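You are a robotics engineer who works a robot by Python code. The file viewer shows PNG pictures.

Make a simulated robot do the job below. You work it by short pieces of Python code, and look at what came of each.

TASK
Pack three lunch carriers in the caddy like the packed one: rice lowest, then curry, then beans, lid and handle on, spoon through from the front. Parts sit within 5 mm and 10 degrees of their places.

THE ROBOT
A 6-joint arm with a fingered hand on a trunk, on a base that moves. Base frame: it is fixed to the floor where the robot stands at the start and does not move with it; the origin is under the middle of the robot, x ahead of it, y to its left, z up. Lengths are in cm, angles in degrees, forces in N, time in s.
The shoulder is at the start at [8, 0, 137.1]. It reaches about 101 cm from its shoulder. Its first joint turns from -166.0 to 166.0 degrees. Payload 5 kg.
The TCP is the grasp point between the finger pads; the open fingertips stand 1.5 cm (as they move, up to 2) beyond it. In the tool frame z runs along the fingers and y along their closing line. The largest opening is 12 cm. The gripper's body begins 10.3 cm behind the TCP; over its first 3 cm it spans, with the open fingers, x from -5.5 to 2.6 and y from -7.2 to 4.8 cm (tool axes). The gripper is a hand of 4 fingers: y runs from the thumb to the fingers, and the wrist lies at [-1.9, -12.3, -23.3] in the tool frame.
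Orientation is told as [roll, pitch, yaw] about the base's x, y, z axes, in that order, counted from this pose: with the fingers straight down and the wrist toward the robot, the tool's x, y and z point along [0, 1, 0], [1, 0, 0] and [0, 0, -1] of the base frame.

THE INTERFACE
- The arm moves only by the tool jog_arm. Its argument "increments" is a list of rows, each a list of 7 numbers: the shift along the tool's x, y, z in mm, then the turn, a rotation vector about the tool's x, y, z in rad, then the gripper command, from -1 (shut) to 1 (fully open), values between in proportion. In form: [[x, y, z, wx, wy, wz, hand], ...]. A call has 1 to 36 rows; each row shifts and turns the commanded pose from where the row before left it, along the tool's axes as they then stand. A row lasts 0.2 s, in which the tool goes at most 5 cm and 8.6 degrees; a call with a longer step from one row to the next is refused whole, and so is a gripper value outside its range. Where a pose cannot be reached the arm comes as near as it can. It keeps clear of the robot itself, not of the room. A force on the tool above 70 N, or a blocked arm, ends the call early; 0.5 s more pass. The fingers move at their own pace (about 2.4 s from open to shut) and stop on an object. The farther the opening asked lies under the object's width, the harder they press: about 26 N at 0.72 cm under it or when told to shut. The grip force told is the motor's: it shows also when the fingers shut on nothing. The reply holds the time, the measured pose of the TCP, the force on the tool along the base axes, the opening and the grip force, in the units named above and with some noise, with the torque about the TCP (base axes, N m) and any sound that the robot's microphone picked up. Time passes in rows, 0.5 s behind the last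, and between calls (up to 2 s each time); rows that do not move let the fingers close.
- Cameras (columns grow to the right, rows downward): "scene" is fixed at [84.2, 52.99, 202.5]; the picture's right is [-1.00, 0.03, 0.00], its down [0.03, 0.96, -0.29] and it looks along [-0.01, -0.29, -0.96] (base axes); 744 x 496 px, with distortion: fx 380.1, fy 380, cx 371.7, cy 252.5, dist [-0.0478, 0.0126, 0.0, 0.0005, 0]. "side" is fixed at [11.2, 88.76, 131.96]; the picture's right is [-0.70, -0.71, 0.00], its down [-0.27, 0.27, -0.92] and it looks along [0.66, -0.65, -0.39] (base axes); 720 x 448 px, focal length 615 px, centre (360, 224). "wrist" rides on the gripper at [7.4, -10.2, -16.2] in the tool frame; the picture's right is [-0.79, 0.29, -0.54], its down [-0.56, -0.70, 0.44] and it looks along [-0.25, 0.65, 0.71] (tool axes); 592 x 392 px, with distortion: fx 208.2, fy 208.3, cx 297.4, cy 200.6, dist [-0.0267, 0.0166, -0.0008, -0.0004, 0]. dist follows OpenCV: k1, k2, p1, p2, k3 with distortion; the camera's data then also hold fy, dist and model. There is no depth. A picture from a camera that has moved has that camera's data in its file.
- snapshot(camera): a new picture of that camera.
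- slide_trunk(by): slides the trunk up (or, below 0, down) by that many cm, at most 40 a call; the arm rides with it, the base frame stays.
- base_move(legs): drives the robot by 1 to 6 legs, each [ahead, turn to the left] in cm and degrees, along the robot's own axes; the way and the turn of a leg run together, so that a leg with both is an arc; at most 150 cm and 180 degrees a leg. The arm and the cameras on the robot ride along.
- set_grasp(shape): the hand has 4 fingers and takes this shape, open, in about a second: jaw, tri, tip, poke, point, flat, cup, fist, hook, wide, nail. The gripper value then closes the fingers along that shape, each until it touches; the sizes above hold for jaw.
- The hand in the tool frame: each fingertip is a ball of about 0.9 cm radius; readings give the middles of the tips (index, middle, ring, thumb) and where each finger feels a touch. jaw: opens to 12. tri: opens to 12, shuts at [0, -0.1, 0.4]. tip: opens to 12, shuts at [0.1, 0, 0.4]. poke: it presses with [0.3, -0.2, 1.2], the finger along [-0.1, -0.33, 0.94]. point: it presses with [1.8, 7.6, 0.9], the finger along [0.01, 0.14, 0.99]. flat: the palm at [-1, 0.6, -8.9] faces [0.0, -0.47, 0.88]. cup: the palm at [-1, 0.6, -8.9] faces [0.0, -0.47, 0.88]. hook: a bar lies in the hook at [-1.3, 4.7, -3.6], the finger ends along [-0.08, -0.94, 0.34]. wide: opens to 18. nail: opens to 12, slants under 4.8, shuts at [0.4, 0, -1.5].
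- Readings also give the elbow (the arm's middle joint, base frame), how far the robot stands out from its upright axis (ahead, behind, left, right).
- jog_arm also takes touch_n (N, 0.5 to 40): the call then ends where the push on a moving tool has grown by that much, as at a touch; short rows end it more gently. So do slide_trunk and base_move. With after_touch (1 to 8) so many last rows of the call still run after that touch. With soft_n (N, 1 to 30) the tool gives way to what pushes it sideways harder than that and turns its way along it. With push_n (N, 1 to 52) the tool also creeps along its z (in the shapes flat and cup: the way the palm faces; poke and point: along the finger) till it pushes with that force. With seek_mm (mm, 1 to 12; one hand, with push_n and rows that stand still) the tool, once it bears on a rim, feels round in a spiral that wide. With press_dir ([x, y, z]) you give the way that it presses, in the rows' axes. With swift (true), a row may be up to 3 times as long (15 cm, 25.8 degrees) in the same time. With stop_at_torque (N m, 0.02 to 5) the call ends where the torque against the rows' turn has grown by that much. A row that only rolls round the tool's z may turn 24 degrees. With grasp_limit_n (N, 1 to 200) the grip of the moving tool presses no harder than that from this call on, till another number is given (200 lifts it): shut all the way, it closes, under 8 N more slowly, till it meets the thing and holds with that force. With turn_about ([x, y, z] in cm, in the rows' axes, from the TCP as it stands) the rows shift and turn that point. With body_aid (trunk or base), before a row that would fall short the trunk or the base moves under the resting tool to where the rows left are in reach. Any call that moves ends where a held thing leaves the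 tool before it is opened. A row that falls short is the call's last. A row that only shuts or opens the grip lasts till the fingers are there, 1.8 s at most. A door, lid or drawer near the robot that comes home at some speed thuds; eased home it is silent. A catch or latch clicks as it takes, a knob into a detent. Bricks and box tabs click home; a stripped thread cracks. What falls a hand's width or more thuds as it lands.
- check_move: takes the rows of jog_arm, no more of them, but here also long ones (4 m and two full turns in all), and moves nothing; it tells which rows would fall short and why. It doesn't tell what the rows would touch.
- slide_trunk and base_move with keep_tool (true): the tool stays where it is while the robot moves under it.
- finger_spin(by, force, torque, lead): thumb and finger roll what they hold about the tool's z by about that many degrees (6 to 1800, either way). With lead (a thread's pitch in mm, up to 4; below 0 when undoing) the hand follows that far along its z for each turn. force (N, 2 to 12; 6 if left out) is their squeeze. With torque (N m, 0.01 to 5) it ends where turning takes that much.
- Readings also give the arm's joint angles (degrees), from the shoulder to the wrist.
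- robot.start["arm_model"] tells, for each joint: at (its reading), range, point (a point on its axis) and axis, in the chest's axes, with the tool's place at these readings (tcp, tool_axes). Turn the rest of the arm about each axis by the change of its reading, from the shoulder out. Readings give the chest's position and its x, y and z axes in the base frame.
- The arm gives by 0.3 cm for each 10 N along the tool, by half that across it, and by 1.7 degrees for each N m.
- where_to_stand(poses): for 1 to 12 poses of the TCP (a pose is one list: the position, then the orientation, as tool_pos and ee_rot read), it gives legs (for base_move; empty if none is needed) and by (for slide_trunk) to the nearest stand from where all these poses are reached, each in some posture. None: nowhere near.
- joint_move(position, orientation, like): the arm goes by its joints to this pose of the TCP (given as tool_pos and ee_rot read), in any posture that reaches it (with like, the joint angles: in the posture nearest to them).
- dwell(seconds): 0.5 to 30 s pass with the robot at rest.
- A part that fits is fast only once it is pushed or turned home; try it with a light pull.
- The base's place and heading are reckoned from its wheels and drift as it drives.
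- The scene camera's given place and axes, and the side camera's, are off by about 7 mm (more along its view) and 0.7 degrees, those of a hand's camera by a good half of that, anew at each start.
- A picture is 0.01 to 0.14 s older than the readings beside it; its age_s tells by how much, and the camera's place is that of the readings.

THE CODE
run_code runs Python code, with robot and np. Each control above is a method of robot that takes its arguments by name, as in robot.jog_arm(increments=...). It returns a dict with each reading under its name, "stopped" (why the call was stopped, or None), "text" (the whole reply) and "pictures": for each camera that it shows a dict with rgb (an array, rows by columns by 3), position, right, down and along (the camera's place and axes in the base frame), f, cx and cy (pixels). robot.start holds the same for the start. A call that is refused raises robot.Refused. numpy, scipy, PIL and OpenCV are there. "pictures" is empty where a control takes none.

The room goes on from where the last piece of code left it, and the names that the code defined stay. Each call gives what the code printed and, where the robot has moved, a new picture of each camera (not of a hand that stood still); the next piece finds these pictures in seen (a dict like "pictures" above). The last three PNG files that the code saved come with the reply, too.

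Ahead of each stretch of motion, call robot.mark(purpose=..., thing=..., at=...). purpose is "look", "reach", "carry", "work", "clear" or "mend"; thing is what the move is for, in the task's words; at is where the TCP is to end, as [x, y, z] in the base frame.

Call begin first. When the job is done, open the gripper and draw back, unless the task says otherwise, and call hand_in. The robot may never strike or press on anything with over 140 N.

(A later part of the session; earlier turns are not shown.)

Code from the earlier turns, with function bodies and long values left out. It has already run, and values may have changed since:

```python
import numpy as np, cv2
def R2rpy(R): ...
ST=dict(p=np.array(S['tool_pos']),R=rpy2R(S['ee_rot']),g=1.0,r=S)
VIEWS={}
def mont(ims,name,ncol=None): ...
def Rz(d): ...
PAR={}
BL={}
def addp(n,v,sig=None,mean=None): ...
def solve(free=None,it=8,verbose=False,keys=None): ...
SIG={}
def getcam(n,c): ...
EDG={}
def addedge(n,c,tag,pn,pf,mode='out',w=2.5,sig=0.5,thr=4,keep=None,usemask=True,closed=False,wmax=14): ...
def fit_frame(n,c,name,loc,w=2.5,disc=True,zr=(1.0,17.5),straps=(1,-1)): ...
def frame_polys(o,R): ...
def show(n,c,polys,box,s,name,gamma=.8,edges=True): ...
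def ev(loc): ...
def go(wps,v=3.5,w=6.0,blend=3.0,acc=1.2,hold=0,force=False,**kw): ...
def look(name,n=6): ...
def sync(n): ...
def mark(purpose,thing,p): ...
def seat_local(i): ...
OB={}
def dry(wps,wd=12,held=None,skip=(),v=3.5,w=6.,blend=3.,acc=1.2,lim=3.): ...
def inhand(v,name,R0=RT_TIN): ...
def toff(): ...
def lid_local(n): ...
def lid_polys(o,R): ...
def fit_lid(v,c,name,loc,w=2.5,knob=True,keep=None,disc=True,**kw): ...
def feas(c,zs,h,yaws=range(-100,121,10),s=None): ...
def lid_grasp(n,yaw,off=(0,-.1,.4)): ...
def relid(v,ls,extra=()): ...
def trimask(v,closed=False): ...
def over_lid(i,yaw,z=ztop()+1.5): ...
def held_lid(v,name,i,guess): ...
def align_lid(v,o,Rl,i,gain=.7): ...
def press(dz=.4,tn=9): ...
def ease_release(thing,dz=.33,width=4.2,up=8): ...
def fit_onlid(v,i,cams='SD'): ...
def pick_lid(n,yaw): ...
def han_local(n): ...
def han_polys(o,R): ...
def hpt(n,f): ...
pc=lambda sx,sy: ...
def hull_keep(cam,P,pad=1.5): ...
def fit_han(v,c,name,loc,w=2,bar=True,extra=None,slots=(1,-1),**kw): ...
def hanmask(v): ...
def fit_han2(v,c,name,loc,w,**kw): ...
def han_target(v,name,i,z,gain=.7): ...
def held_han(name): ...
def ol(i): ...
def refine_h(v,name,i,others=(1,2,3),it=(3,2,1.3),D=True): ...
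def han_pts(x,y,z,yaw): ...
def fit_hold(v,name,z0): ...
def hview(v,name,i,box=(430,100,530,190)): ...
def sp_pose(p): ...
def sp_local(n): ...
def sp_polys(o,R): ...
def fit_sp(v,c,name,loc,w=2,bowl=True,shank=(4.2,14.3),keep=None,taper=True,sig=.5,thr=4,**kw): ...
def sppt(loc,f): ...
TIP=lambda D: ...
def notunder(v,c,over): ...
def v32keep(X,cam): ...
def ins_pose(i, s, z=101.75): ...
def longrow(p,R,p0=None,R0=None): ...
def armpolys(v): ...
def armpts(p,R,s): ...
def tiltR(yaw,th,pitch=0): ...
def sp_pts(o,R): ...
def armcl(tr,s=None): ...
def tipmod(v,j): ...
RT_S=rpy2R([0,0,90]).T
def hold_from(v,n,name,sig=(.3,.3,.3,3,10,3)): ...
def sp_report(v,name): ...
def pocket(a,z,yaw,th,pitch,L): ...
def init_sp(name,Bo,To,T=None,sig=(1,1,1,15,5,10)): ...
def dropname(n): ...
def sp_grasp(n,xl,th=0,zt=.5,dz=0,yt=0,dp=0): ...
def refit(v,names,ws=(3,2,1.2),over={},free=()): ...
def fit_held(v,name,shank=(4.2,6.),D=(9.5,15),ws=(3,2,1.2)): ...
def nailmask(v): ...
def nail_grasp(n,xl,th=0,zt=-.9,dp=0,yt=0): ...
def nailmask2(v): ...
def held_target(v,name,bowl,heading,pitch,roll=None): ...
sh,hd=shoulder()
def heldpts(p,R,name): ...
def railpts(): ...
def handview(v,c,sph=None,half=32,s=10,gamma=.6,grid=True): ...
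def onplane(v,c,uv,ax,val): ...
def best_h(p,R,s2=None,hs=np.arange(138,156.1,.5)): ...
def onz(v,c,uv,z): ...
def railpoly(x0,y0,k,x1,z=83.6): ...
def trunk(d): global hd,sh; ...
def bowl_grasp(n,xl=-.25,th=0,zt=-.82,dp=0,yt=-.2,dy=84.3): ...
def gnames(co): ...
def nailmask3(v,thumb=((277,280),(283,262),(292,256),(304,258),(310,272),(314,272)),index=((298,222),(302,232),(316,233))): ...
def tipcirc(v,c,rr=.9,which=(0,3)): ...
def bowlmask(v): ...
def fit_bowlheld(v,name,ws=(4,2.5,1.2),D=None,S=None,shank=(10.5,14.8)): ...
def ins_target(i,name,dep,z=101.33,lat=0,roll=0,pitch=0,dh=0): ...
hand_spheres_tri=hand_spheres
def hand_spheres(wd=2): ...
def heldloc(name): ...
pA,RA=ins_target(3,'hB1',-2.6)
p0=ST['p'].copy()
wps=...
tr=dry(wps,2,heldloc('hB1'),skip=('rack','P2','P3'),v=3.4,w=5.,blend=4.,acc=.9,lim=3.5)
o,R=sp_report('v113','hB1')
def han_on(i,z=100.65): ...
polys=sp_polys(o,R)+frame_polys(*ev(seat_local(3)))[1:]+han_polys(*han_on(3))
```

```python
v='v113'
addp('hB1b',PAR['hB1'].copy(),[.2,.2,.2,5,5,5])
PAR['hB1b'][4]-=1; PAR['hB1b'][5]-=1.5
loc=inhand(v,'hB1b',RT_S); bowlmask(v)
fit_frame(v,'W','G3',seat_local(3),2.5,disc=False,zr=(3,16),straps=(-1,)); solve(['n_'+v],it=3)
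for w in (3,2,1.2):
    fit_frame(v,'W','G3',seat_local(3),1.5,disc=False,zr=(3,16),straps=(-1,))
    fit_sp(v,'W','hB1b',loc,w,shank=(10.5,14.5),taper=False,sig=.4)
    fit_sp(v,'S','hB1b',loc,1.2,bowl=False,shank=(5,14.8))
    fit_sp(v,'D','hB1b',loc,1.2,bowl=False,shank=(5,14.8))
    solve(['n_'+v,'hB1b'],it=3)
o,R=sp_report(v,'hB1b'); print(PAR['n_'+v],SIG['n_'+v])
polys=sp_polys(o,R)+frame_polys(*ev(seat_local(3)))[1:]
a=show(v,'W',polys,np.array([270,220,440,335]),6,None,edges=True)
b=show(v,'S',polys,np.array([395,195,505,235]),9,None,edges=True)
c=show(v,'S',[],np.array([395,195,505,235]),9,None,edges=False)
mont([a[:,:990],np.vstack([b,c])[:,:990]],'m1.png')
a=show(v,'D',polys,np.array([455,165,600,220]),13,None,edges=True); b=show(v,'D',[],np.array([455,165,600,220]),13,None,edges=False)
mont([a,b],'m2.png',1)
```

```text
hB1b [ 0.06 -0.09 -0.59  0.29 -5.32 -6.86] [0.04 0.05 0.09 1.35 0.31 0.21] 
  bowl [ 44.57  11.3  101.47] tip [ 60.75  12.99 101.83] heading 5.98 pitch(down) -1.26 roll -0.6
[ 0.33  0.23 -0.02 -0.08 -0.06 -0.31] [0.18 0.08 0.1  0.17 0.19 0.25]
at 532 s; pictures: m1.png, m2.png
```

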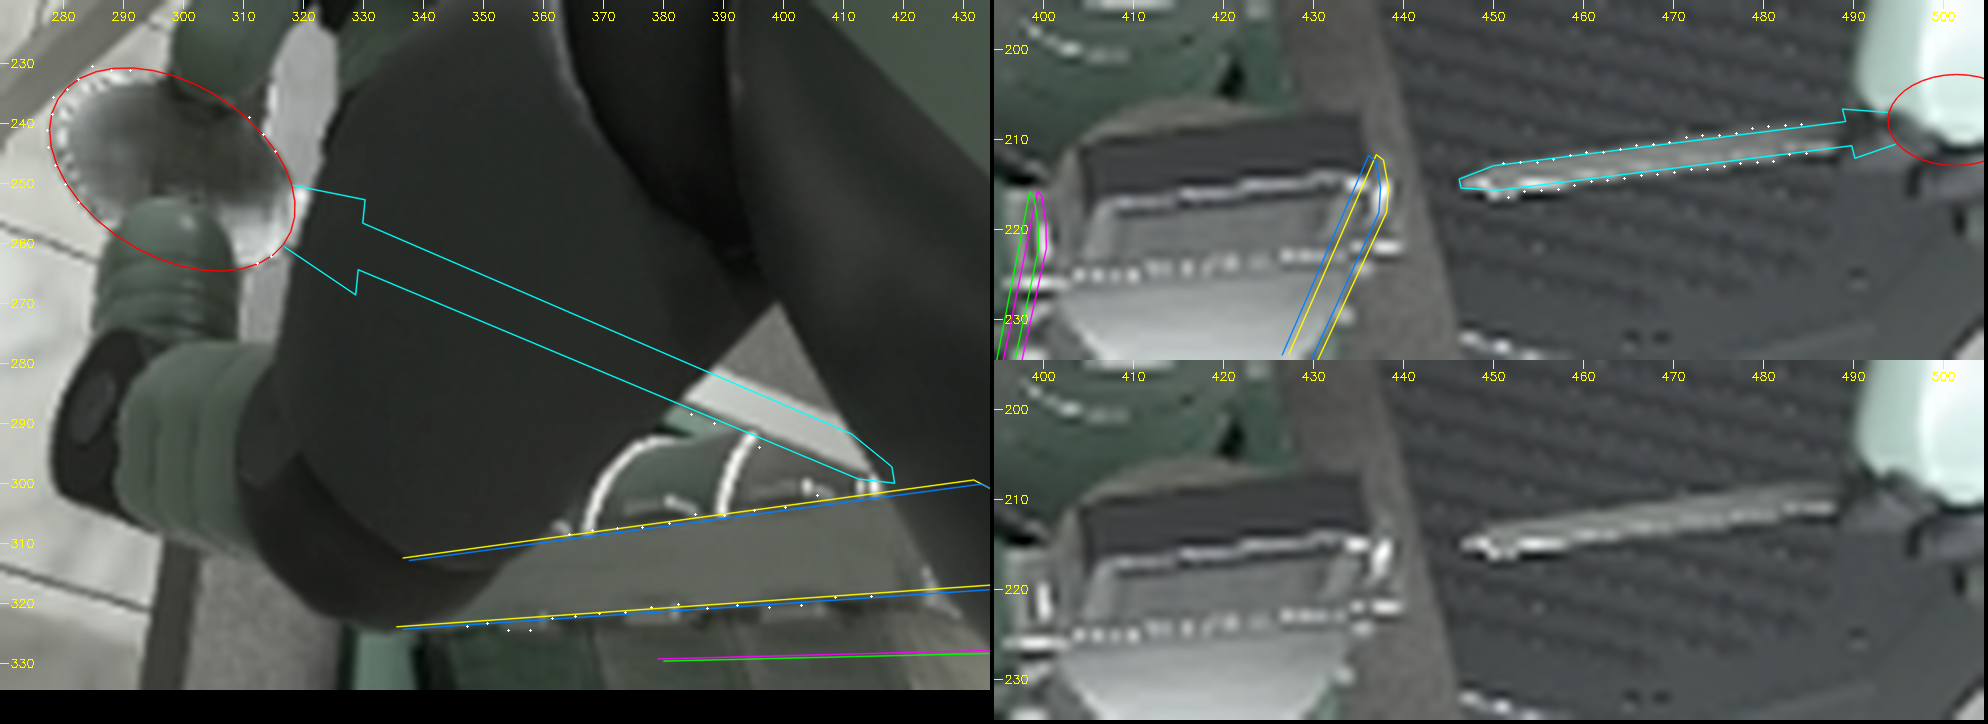

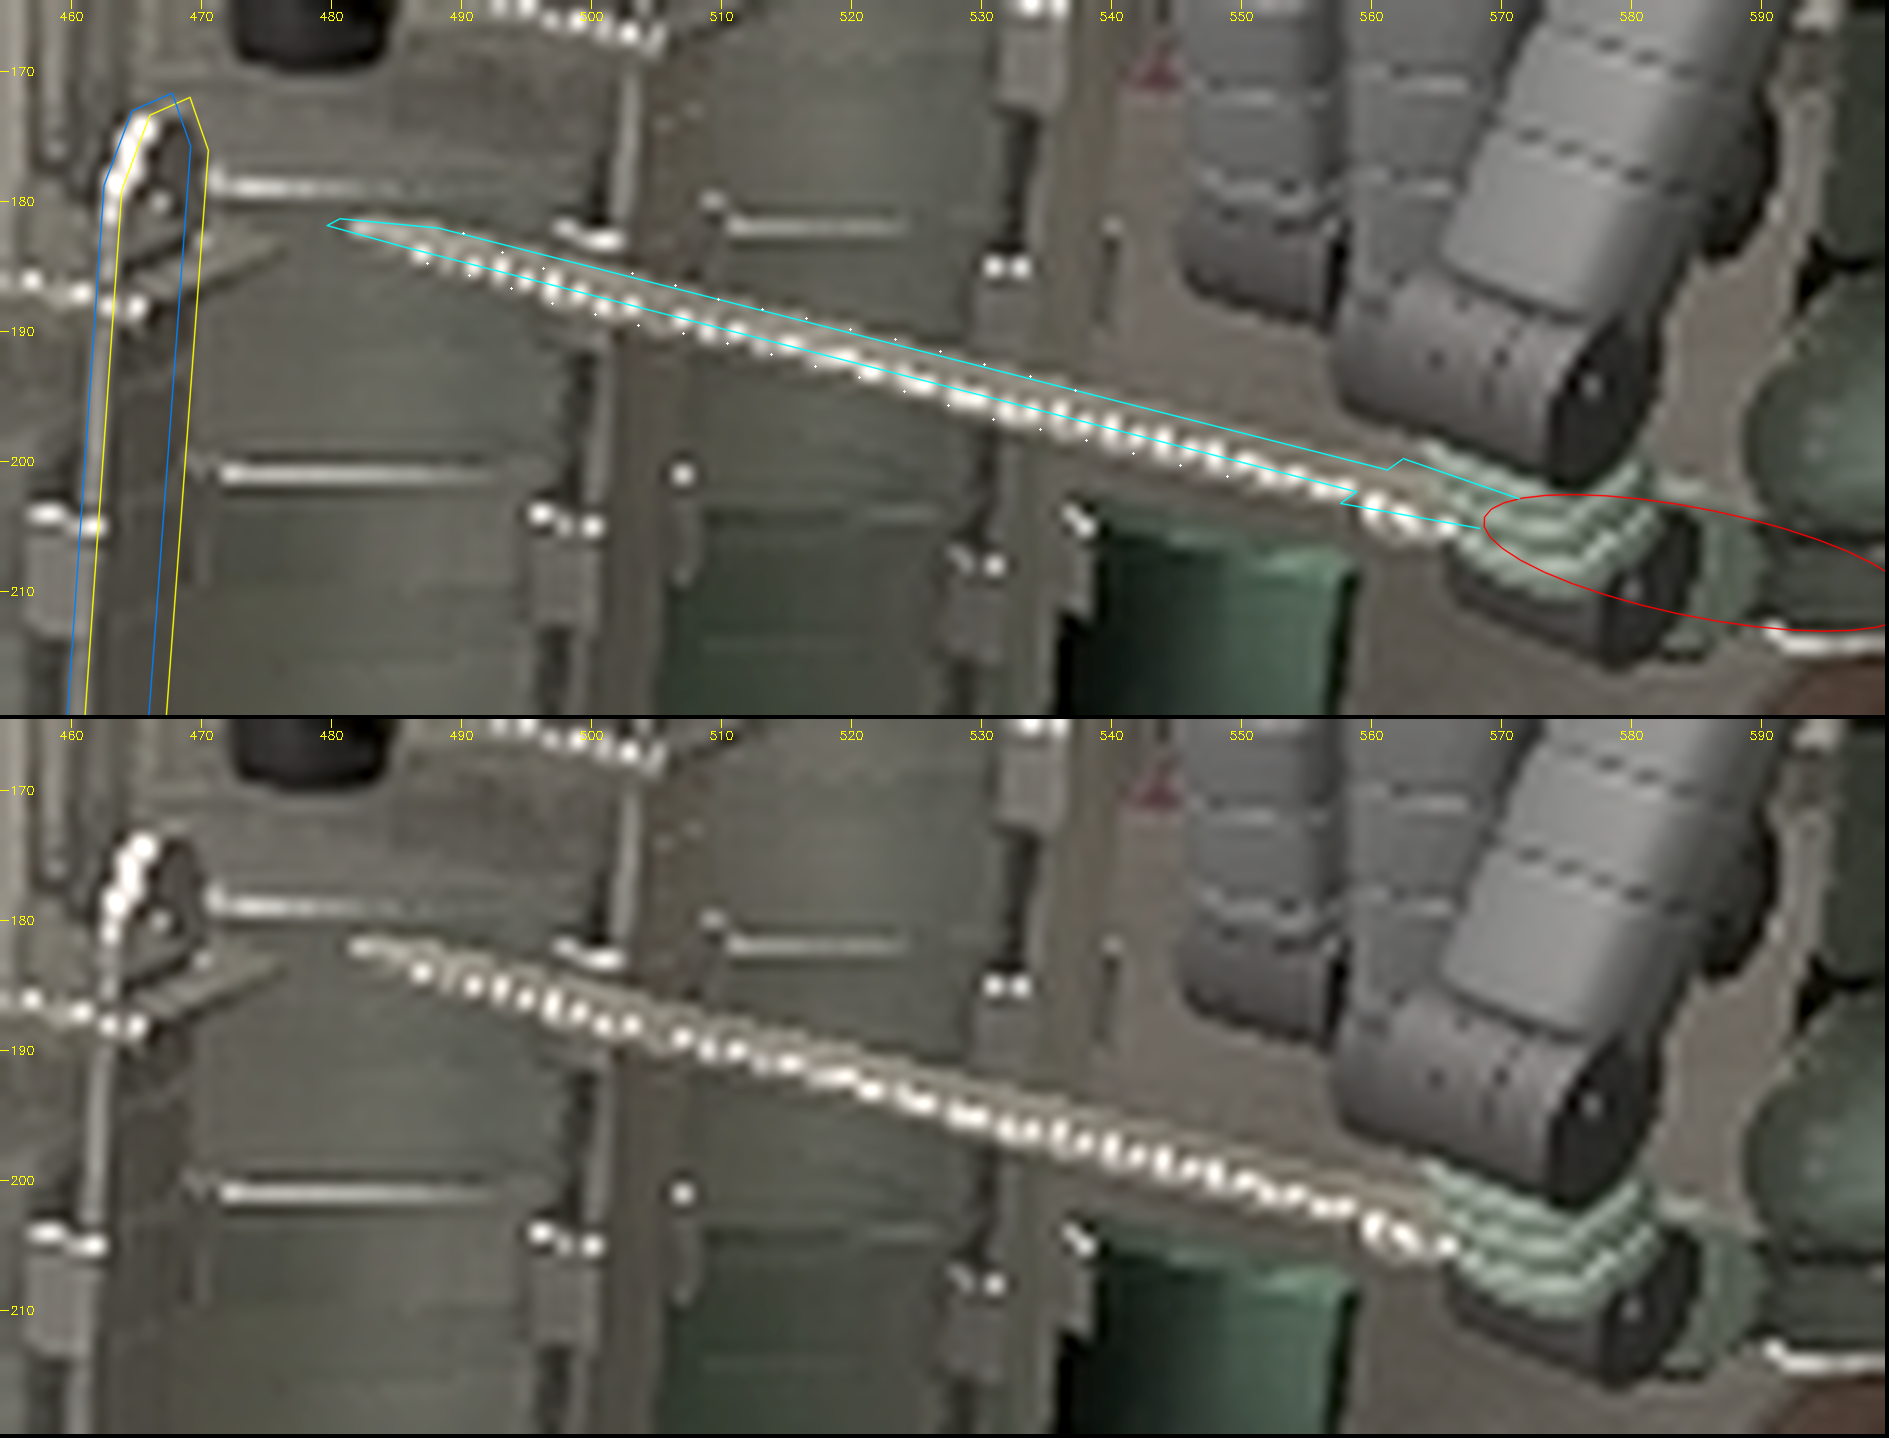

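```python
a=show(v,'W',polys[:2],np.array([372,268,428,312]),17,None,edges=True,gamma=.7)
b=show(v,'W',[],np.array([372,268,428,312]),17,None,edges=False,gamma=.7)
c=show('v112','W',sp_polys(*ev(inhand('v112','hB1',RT_S))),np.array([372,268,428,312]),17,None,edges=False,gamma=.7)
d=show('v111','W',[],np.array([372,268,428,312]),17,None,edges=False,gamma=.7)
mont([a,b,c,d],'m1.png',2)
```

```text
at 532 s; pictures: m1.png
```

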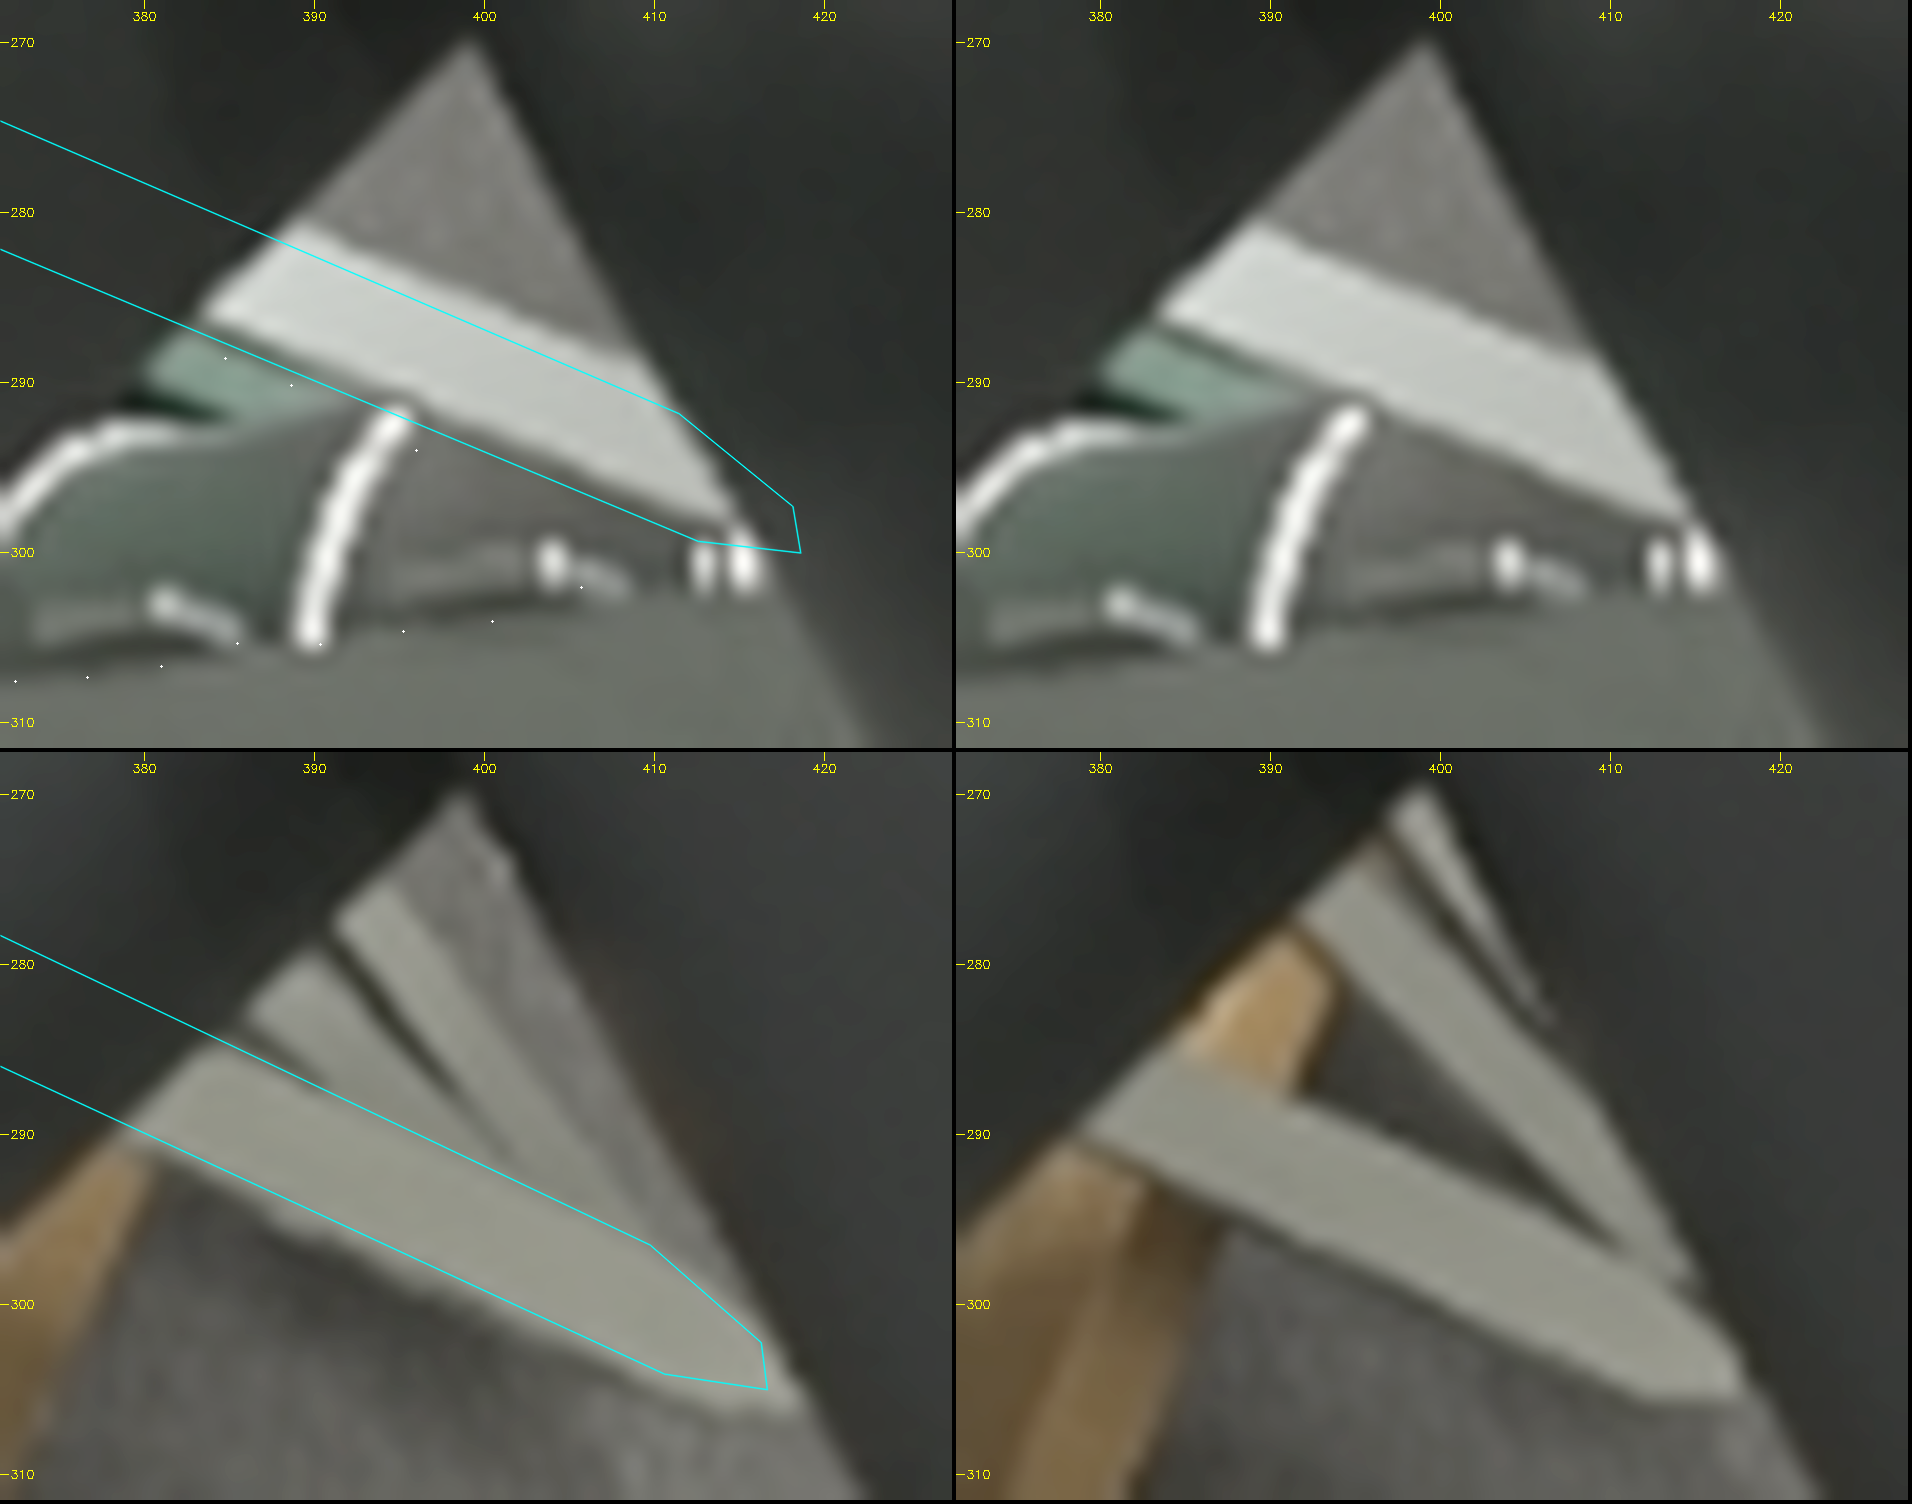

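```python
def bowlmask(v):
    m=np.zeros((392,592),np.uint8)
    P=[(303,205),(322,180),(348,148),(592,148),(592,392),(470,362),(430,328),(399,272.5),(373,297.5),(352,318),(338,327),(318,328),(272,312),(280,275),(283,256),(291,250),(302,250),(310,262),(310,272),(317,270),(318,246),(318,238),(306,238),(299,234),(296,226)]
    cv2.fillPoly(m,[np.array(P,np.int32)],1); VIEWS[v]['mask']=m
def sp_edge(v,c,name,loc,j,zf,xr,mode,w,sig=.4,n=None,thr=4,keep=None):
    pn,lf=loc; k=len(pn); xx=np.linspace(*xr,n or max(5,int(3*(xr[1]-xr[0]))))
    def pf(*p): o,R=lf(*p[:k]); D=p[k]; return o+np.stack([xx,0*xx+j[0]*D[6],0*xx+zf*D[7]],1)@R.T
    addedge(v,c,name+j[1],pn+['SP'],pf,mode,w,thr=thr,sig=sig,keep=keep)
def fit_ins(v,name,Wr=(10.3,14.6),Sr=(5,14.8),Dr=(5,14.8),ws=(2.5,1.5,1.),free_n=True,bowl=True):
    loc=inhand(v,name,RT_S); bowlmask(v)
    for k in [k for k in BL if k[0]=='edge' and k[1]==v and k[3].startswith(name)]: BL.pop(k); EDG.pop(k,None)
    for w in ws:
        if bowl: fit_sp(v,'W',name,loc,w,shank=None,taper=False,sig=.5)
        if Wr:
            for j in((1,'a'),(-1,'b')): sp_edge(v,'W',name,loc,j,1,Wr,'any',w,.35,thr=8)
        if Sr: fit_sp(v,'S',name,loc,1.2,bowl=False,shank=Sr,sig=.4)
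        if Dr:
            sp_edge(v,'D',name,loc,(1,'a'),.6,Dr,'bright',1.2,.35); sp_edge(v,'D',name,loc,(-1,'b'),1,Dr,'any',1.,.5)
        solve((['n_'+v] if free_n else [])+[name],it=3)
    o,R=sp_report(v,name); print('  n',PAR['n_'+v]); return o,R
def rel(i,o,R):
    g=PAR[f'G{i}']; Rg=Rz(g[2]); a=Rg.T@(o-np.r_[g[:2],0]); d=Rg.T@R[:,0]; t=a+d*PAR['SP'][9]
    f=lambda x:a+d*(x-a[0])/d[0]
    print(f'  tip depth {t[0]+5.52:.2f} lat {t[1]:.2f} z {t[2]:.2f} | at front eye lat {f(-5.4)[1]:.2f} z {f(-5.4)[2]:.2f} | at rear eye lat {f(5.4)[1]:.2f} z {f(5.4)[2]:.2f} | dh {np.degrees(np.arctan2(d[1],d[0])):.2f}')
PAR['hB1b'][5]-=.5
o,R=fit_ins(v,'hB1b'); rel(3,o,R)
for k in BL:
    if k[0]=='edge' and k[1]==v: rr=BL[k][1](*[PAR[a] for a in BL[k][0]]); print(k[2:],len(rr),'mean %.2f sd %.2f'%(rr.mean(),rr.std()))
polys=sp_polys(o,R)+frame_polys(*ev(seat_local(3)))[1:]
a=show(v,'W',polys,np.array([270,220,440,335]),6,None,edges=True)
b=show(v,'S',polys,np.array([395,195,505,235]),9,None,edges=True)
c=show(v,'D',polys,np.array([455,165,565,210]),9,None,edges=True)
mont([a[:,:990],np.vstack([b,c])[:,:990]],'m1.png')
```

```text
hB1b [ 0.07 -0.12 -0.65  0.58 -5.61 -7.41] [0.04 0.06 0.09 1.19 0.26 0.17] 
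  bowl [ 44.45  11.2  101.45] tip [ 60.61  13.06 101.88] heading 6.57 pitch(down) -1.49 roll -0.8
  n [ 0.21  0.16 -0.1  -0.05 -0.01 -0.28]
  tip depth -2.61 lat 0.36 z 101.88 | at front eye lat 0.47 z 101.95 | at rear eye lat 0.89 z 102.23 | dh 2.22
('W', 'G3s-10') 16 mean 0.17 sd 1.13
('W', 'G3s-11') 10 mean -0.13 sd 0.65
('W', 'hB1bbowl') 18 mean 0.23 sd 0.64
('W', 'hB1ba') 7 mean -0.16 sd 0.17
('W', 'hB1bb') 10 mean 0.11 sd 0.40
('S', 'hB1bsh1') 19 mean -0.54 sd 0.34
('S', 'hB1bsh-1') 19 mean 0.47 sd 0.30
('D', 'hB1ba') 29 mean -0.07 sd 0.44
('D', 'hB1bb') 24 mean -0.03 sd 0.54
at 532 s; pictures: m1.png
```

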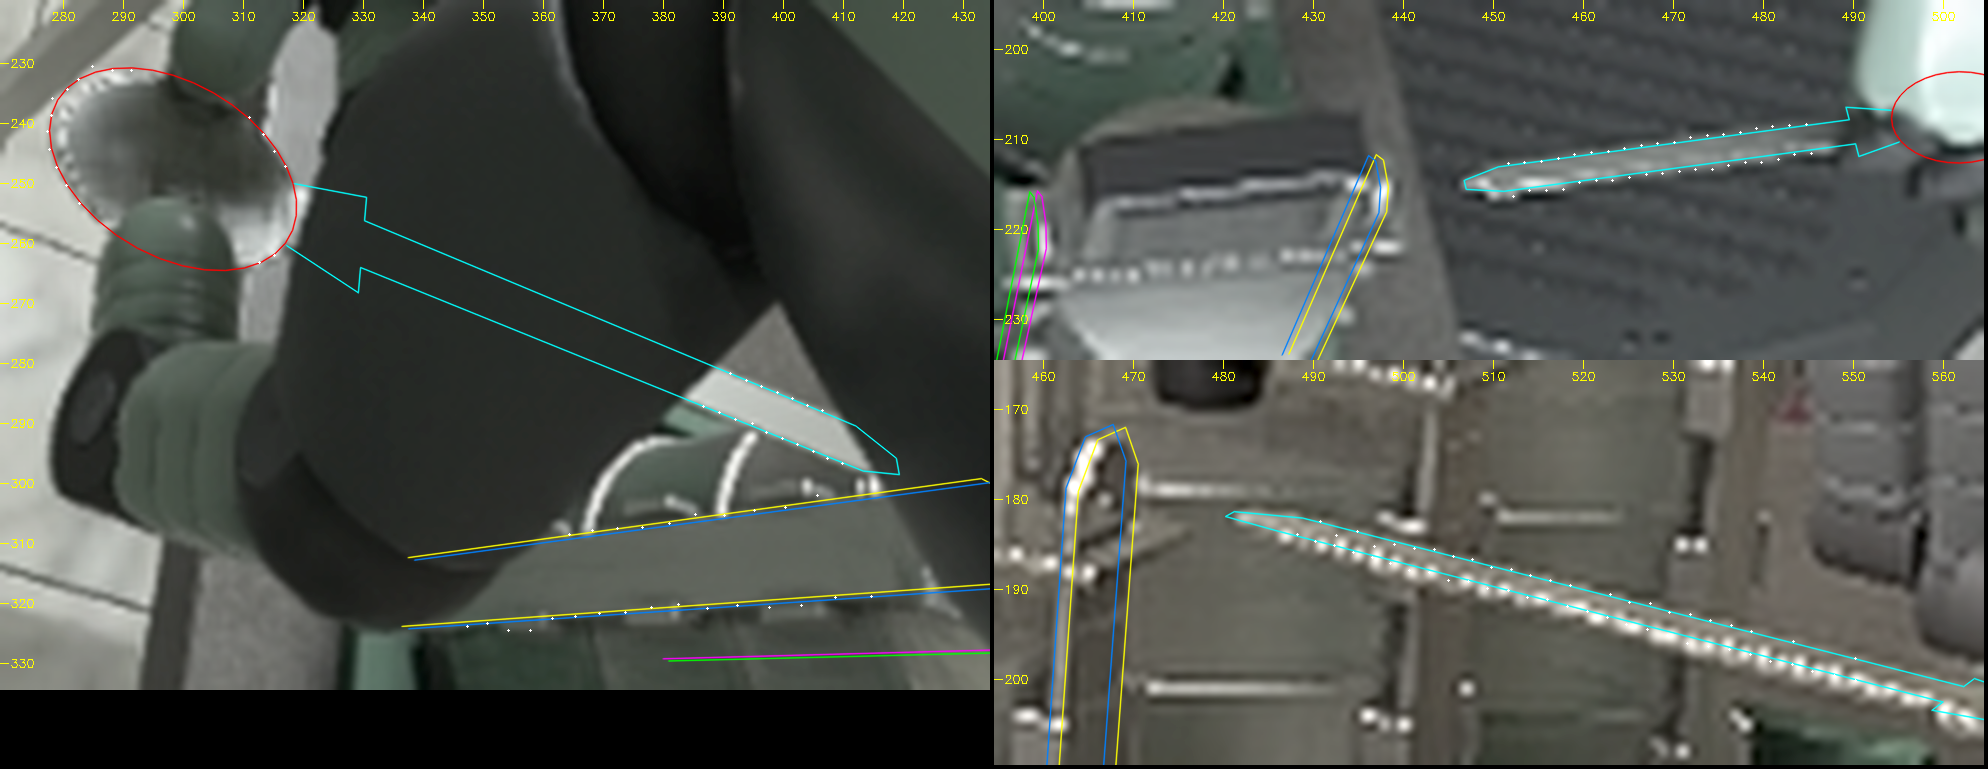

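```python
def plate_fit(v,i,xr=(-4.,5.8)):
    g=PAR[f'G{i}']; nm=f'PL{i}'; addp(nm,[0,100.65,0,0],[.5,.5,1.,1.])
    xx=np.linspace(*xr,24)
    def pf(q,y=1.67-.03): return np.r_[g[:2],0]+np.stack([xx,y+q[0]+xx*np.radians(q[2]),q[1]-.03+xx*np.radians(q[3])],1)@Rz(g[2]).T
    for w in (1.5,1.):
        for c in 'SD': addedge(v,c,nm,[nm],pf,'bright',w,sig=.35)
        solve([nm],it=3)
    print(nm,PAR[nm],SIG[nm])
for i in (3,2,1): plate_fit(v,i)
def eye_polys(i,z0=100.93,z1=101.72,hw=.55):
    g=PAR[f'G{i}']; return [np.r_[g[:2],0]+np.array([[x,-hw,z0],[x,hw,z0],[x,hw,z1],[x,-hw,z1],[x,-hw,z0]])@Rz(g[2]).T for x in(-5.52,5.28)]
ims=[]
for i in (3,2,1):
    for e in eye_polys(i):
        u=getcam(v,'D').proj(e[:1])[0].astype(int); bx=np.array([u[0]-13,u[1]-14,u[0]+11,u[1]+10])
        ims.append(np.vstack([show(v,'D',[e],bx,13,None,edges=False,gamma=.7),show(v,'D',[],bx,13,None,edges=False,gamma=.7)]))
mont(ims,'m1.png',6)
```

```text
PL3 [  0.05 100.73  -0.46  -0.12] [0.03 0.02 0.53 0.38]
PL2 [  0.05 100.84   0.7    1.6 ] [0.04 0.03 0.59 0.39]
PL1 [  0.05 100.73   0.4    0.29] [0.05 0.03 0.63 0.61]
at 532 s; pictures: m1.png
```

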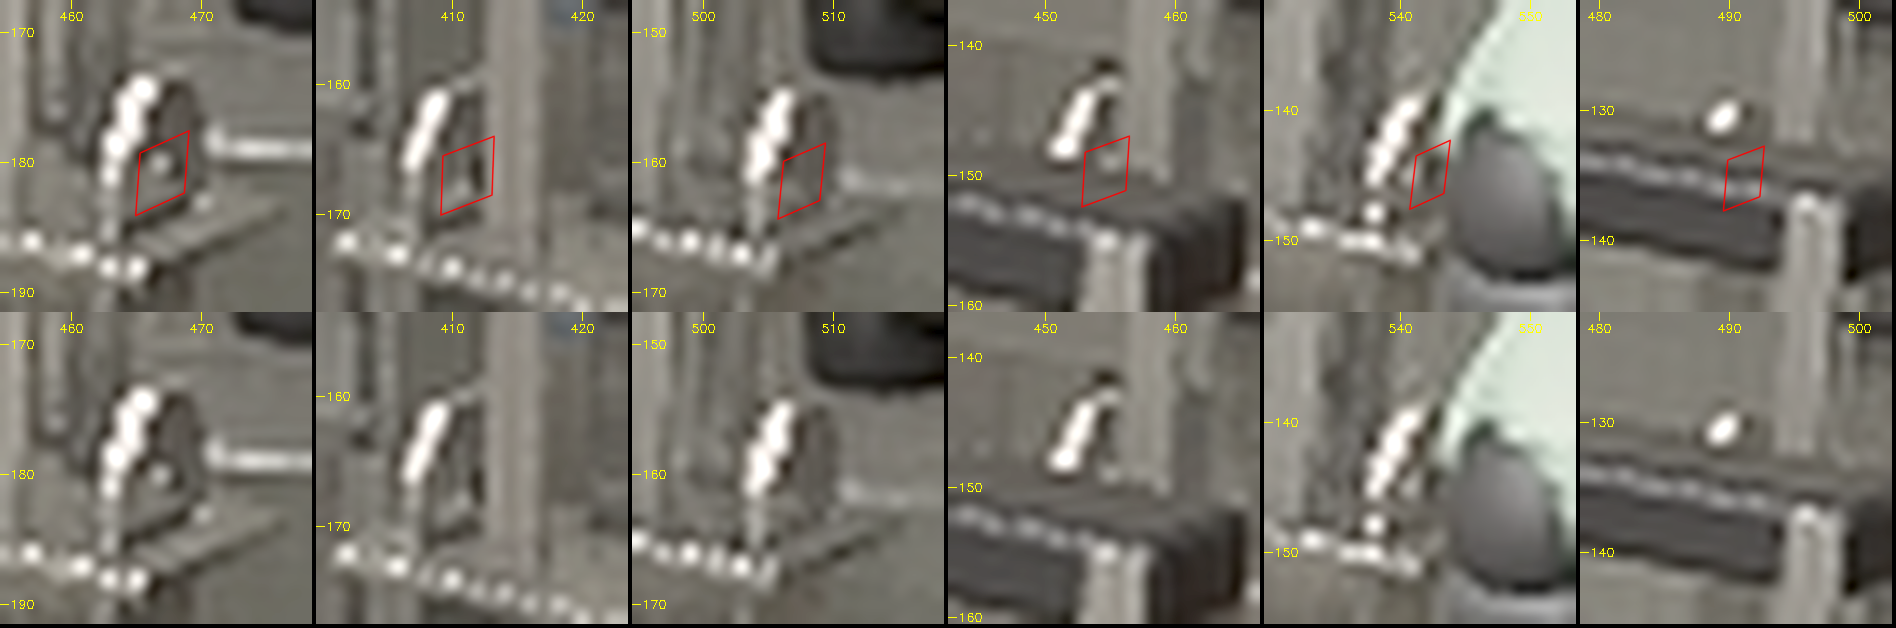

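```python
sync(v)
p,R=ins_target(3,'hB1b',-.5,z=101.38,lat=.03); print(p-ST['p'],R2rpy(R),R2rpy(ST['R']))
pm,Rm=ins_target(3,'hB1b',-1.6,z=101.42,lat=.05)
r=go([(pm,Rm,None),(p,R,None)],.6,1.2,.4,acc=.4,hold=1,touch_n=2.5)
def ins_look(v,prev,name,pname,i,**kw):
    look(v); addp('n_'+v,PAR['n_'+prev].copy(),[.12,.12,.12,.15,.15,.15]); addp(name,PAR[pname].copy(),[.08,.08,.08,2,2,2])
    return ins_fit(v,name,i,**kw)
def ins_fit(v,name,i,strap=True,**kw):
    bowlmask(v)
    if strap:
        for w in (2,1.2): fit_frame(v,'W',f'G{i}',seat_local(i),w,disc=False,zr=(3,16),straps=(-1,)); solve(['n_'+v],it=2)
    o,R=fit_ins(v,name,**kw); rel(i,o,R)
    polys=sp_polys(o,R)+frame_polys(*ev(seat_local(i)))[1:]+eye_polys(i)
    a=show(v,'W',polys[:2]+polys[4:],np.array([270,220,435,392]),6,None,edges=True)
    u=getcam(v,'S').proj(np.r_[PAR[f'G{i}'][:2],101][None])[0].astype(int); b=show(v,'S',polys[:2]+polys[-2:],np.array([u[0]-32,u[1]-22,u[0]+78,u[1]+18]),9,None,edges=True)
    u=getcam(v,'D').proj(np.r_[PAR[f'G{i}'][:2],101][None])[0].astype(int); bx=np.array([u[0]-42,u[1]-25,u[0]+123,u[1]+30])
    c=show(v,'D',polys[:2]+polys[-2:],bx,6,None,edges=True); d=show(v,'D',[],bx,6,None,edges=False)
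    mont([a[:,:990],np.vstack([b[:,:990],c[:,:990],d[:,:990]])],'m1.png'); return o,R
o,R=ins_look('v114','v113','hB1c','hB1b',3)
```

```text
[ 2.05  0.46 -0.07] [ 5.63 -0.21 86.93] [ 4.05  0.41 89.13]
t 534.0 stop None p [ 46.2   11.62 100.83] rpy [ 5.85 -0.13 87.24] F [0.2, 0.1, -0.7] M [-0.01, -0.01, 0.01] w 1.92 gf 8.1 q [16.9, -13.8, 0.0, 128.0, 22.7, -83.9, -25.7] h 153.91
    touch: [[0.02, 1.23, -0.67], -, -, [0.23, -1.53, -0.7]]
hB1c [ 0.07 -0.12 -0.63  0.47 -5.64 -7.44] [0.03 0.03 0.05 1.   0.22 0.15] 
  bowl [ 46.45  11.69 101.39] tip [ 62.67  12.94 101.35] heading 4.39 pitch(down) 0.15 roll -0.0
  n [ 0.25  0.19 -0.07 -0.1  -0.05 -0.3 ]
  tip depth -0.56 lat 0.08 z 101.35 | at front eye lat 0.08 z 101.34 | at rear eye lat 0.09 z 101.32 | dh 0.04
at 534 s; pictures: scene, wrist, side, m1.png
```

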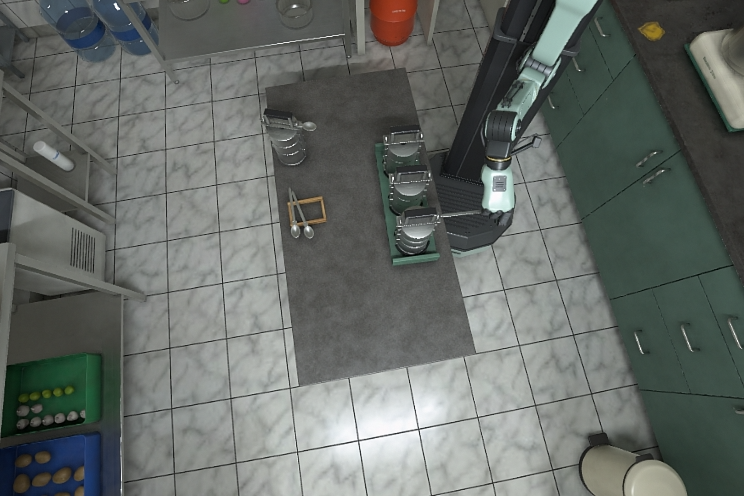

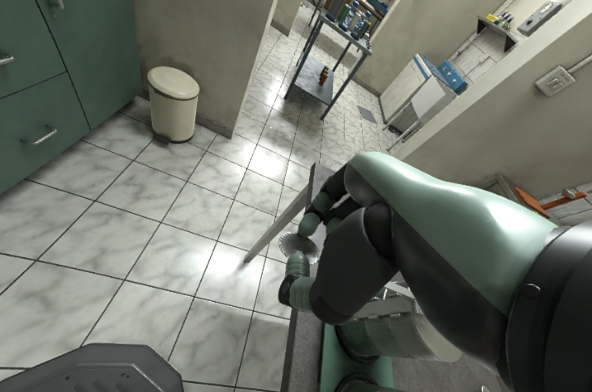

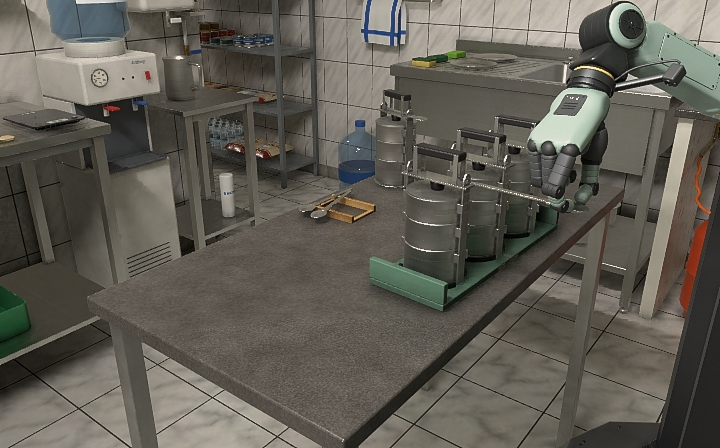

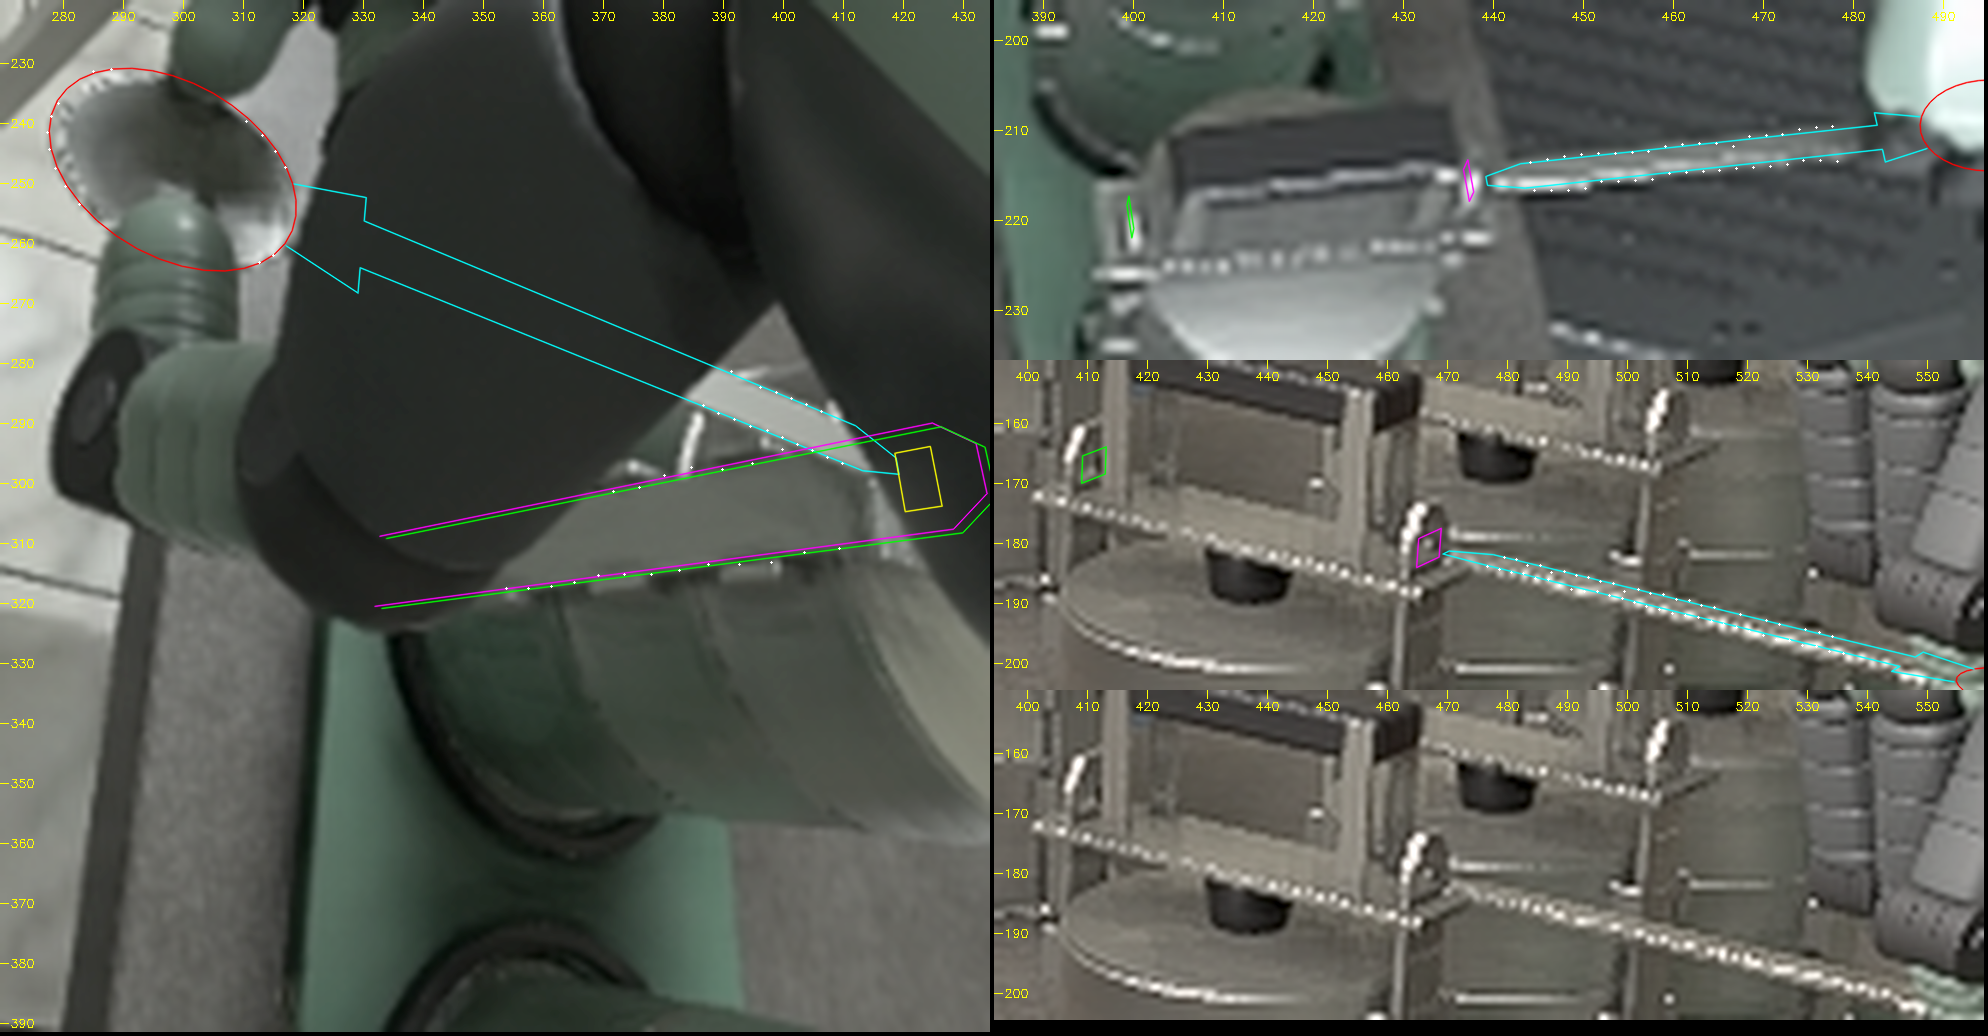

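```python
mark('work','spoon 1',ins_target(3,'hB1c',12.6)[0])
sync('v114')
p,R=ins_target(3,'hB1c',1.4,z=101.36,lat=.03); print(p-ST['p'])
r=go([(p,R,None)],.3,1.2,acc=.3,touch_n=1.6)
o,R=ins_look('v115','v114','hB1d','hB1c',3,Sr=(5,13.5),Dr=(5,13.5))
```

```text
[ 1.96  0.11 -0.03]
t 535.5 stop stopped in row 5: the force on the tool changed by as much as was asked; the commanded pose now lies on the row's line, as far along as the tool got p [ 47.05  11.62 100.8 ] rpy [ 5.85 -0.13 87.15] F [-0.2, 0.1, -0.3] M [-0.02, -0.01, -0.05] w 1.92 gf 7.9 q [18.4, -13.1, 0.0, 127.4, 23.4, -84.5, -26.8] h 153.91
    touch: [[0.14, 1.33, -0.67], -, -, [0.14, -1.64, -0.68]] | stopped in row 5: the force on the tool changed by as much as was asked; the commanded pose now lies on the row's line, as far along as the tool got
hB1d [ 0.07 -0.11 -0.61  1.38 -6.77 -7.22] [0.03 0.04 0.05 1.08 0.26 0.2 ] 
  bowl [ 47.3   11.43 101.25] tip [ 63.53  12.57 101.5 ] heading 4.01 pitch(down) -0.88 roll -1.0
  n [ 0.27 -0.08 -0.17 -0.1  -0.   -0.43]
  tip depth 0.27 lat -0.35 z 101.50 | at front eye lat -0.35 z 101.50 | at rear eye lat -0.41 z 101.67 | dh -0.34
at 536 s; pictures: scene, wrist, side, m1.png
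```

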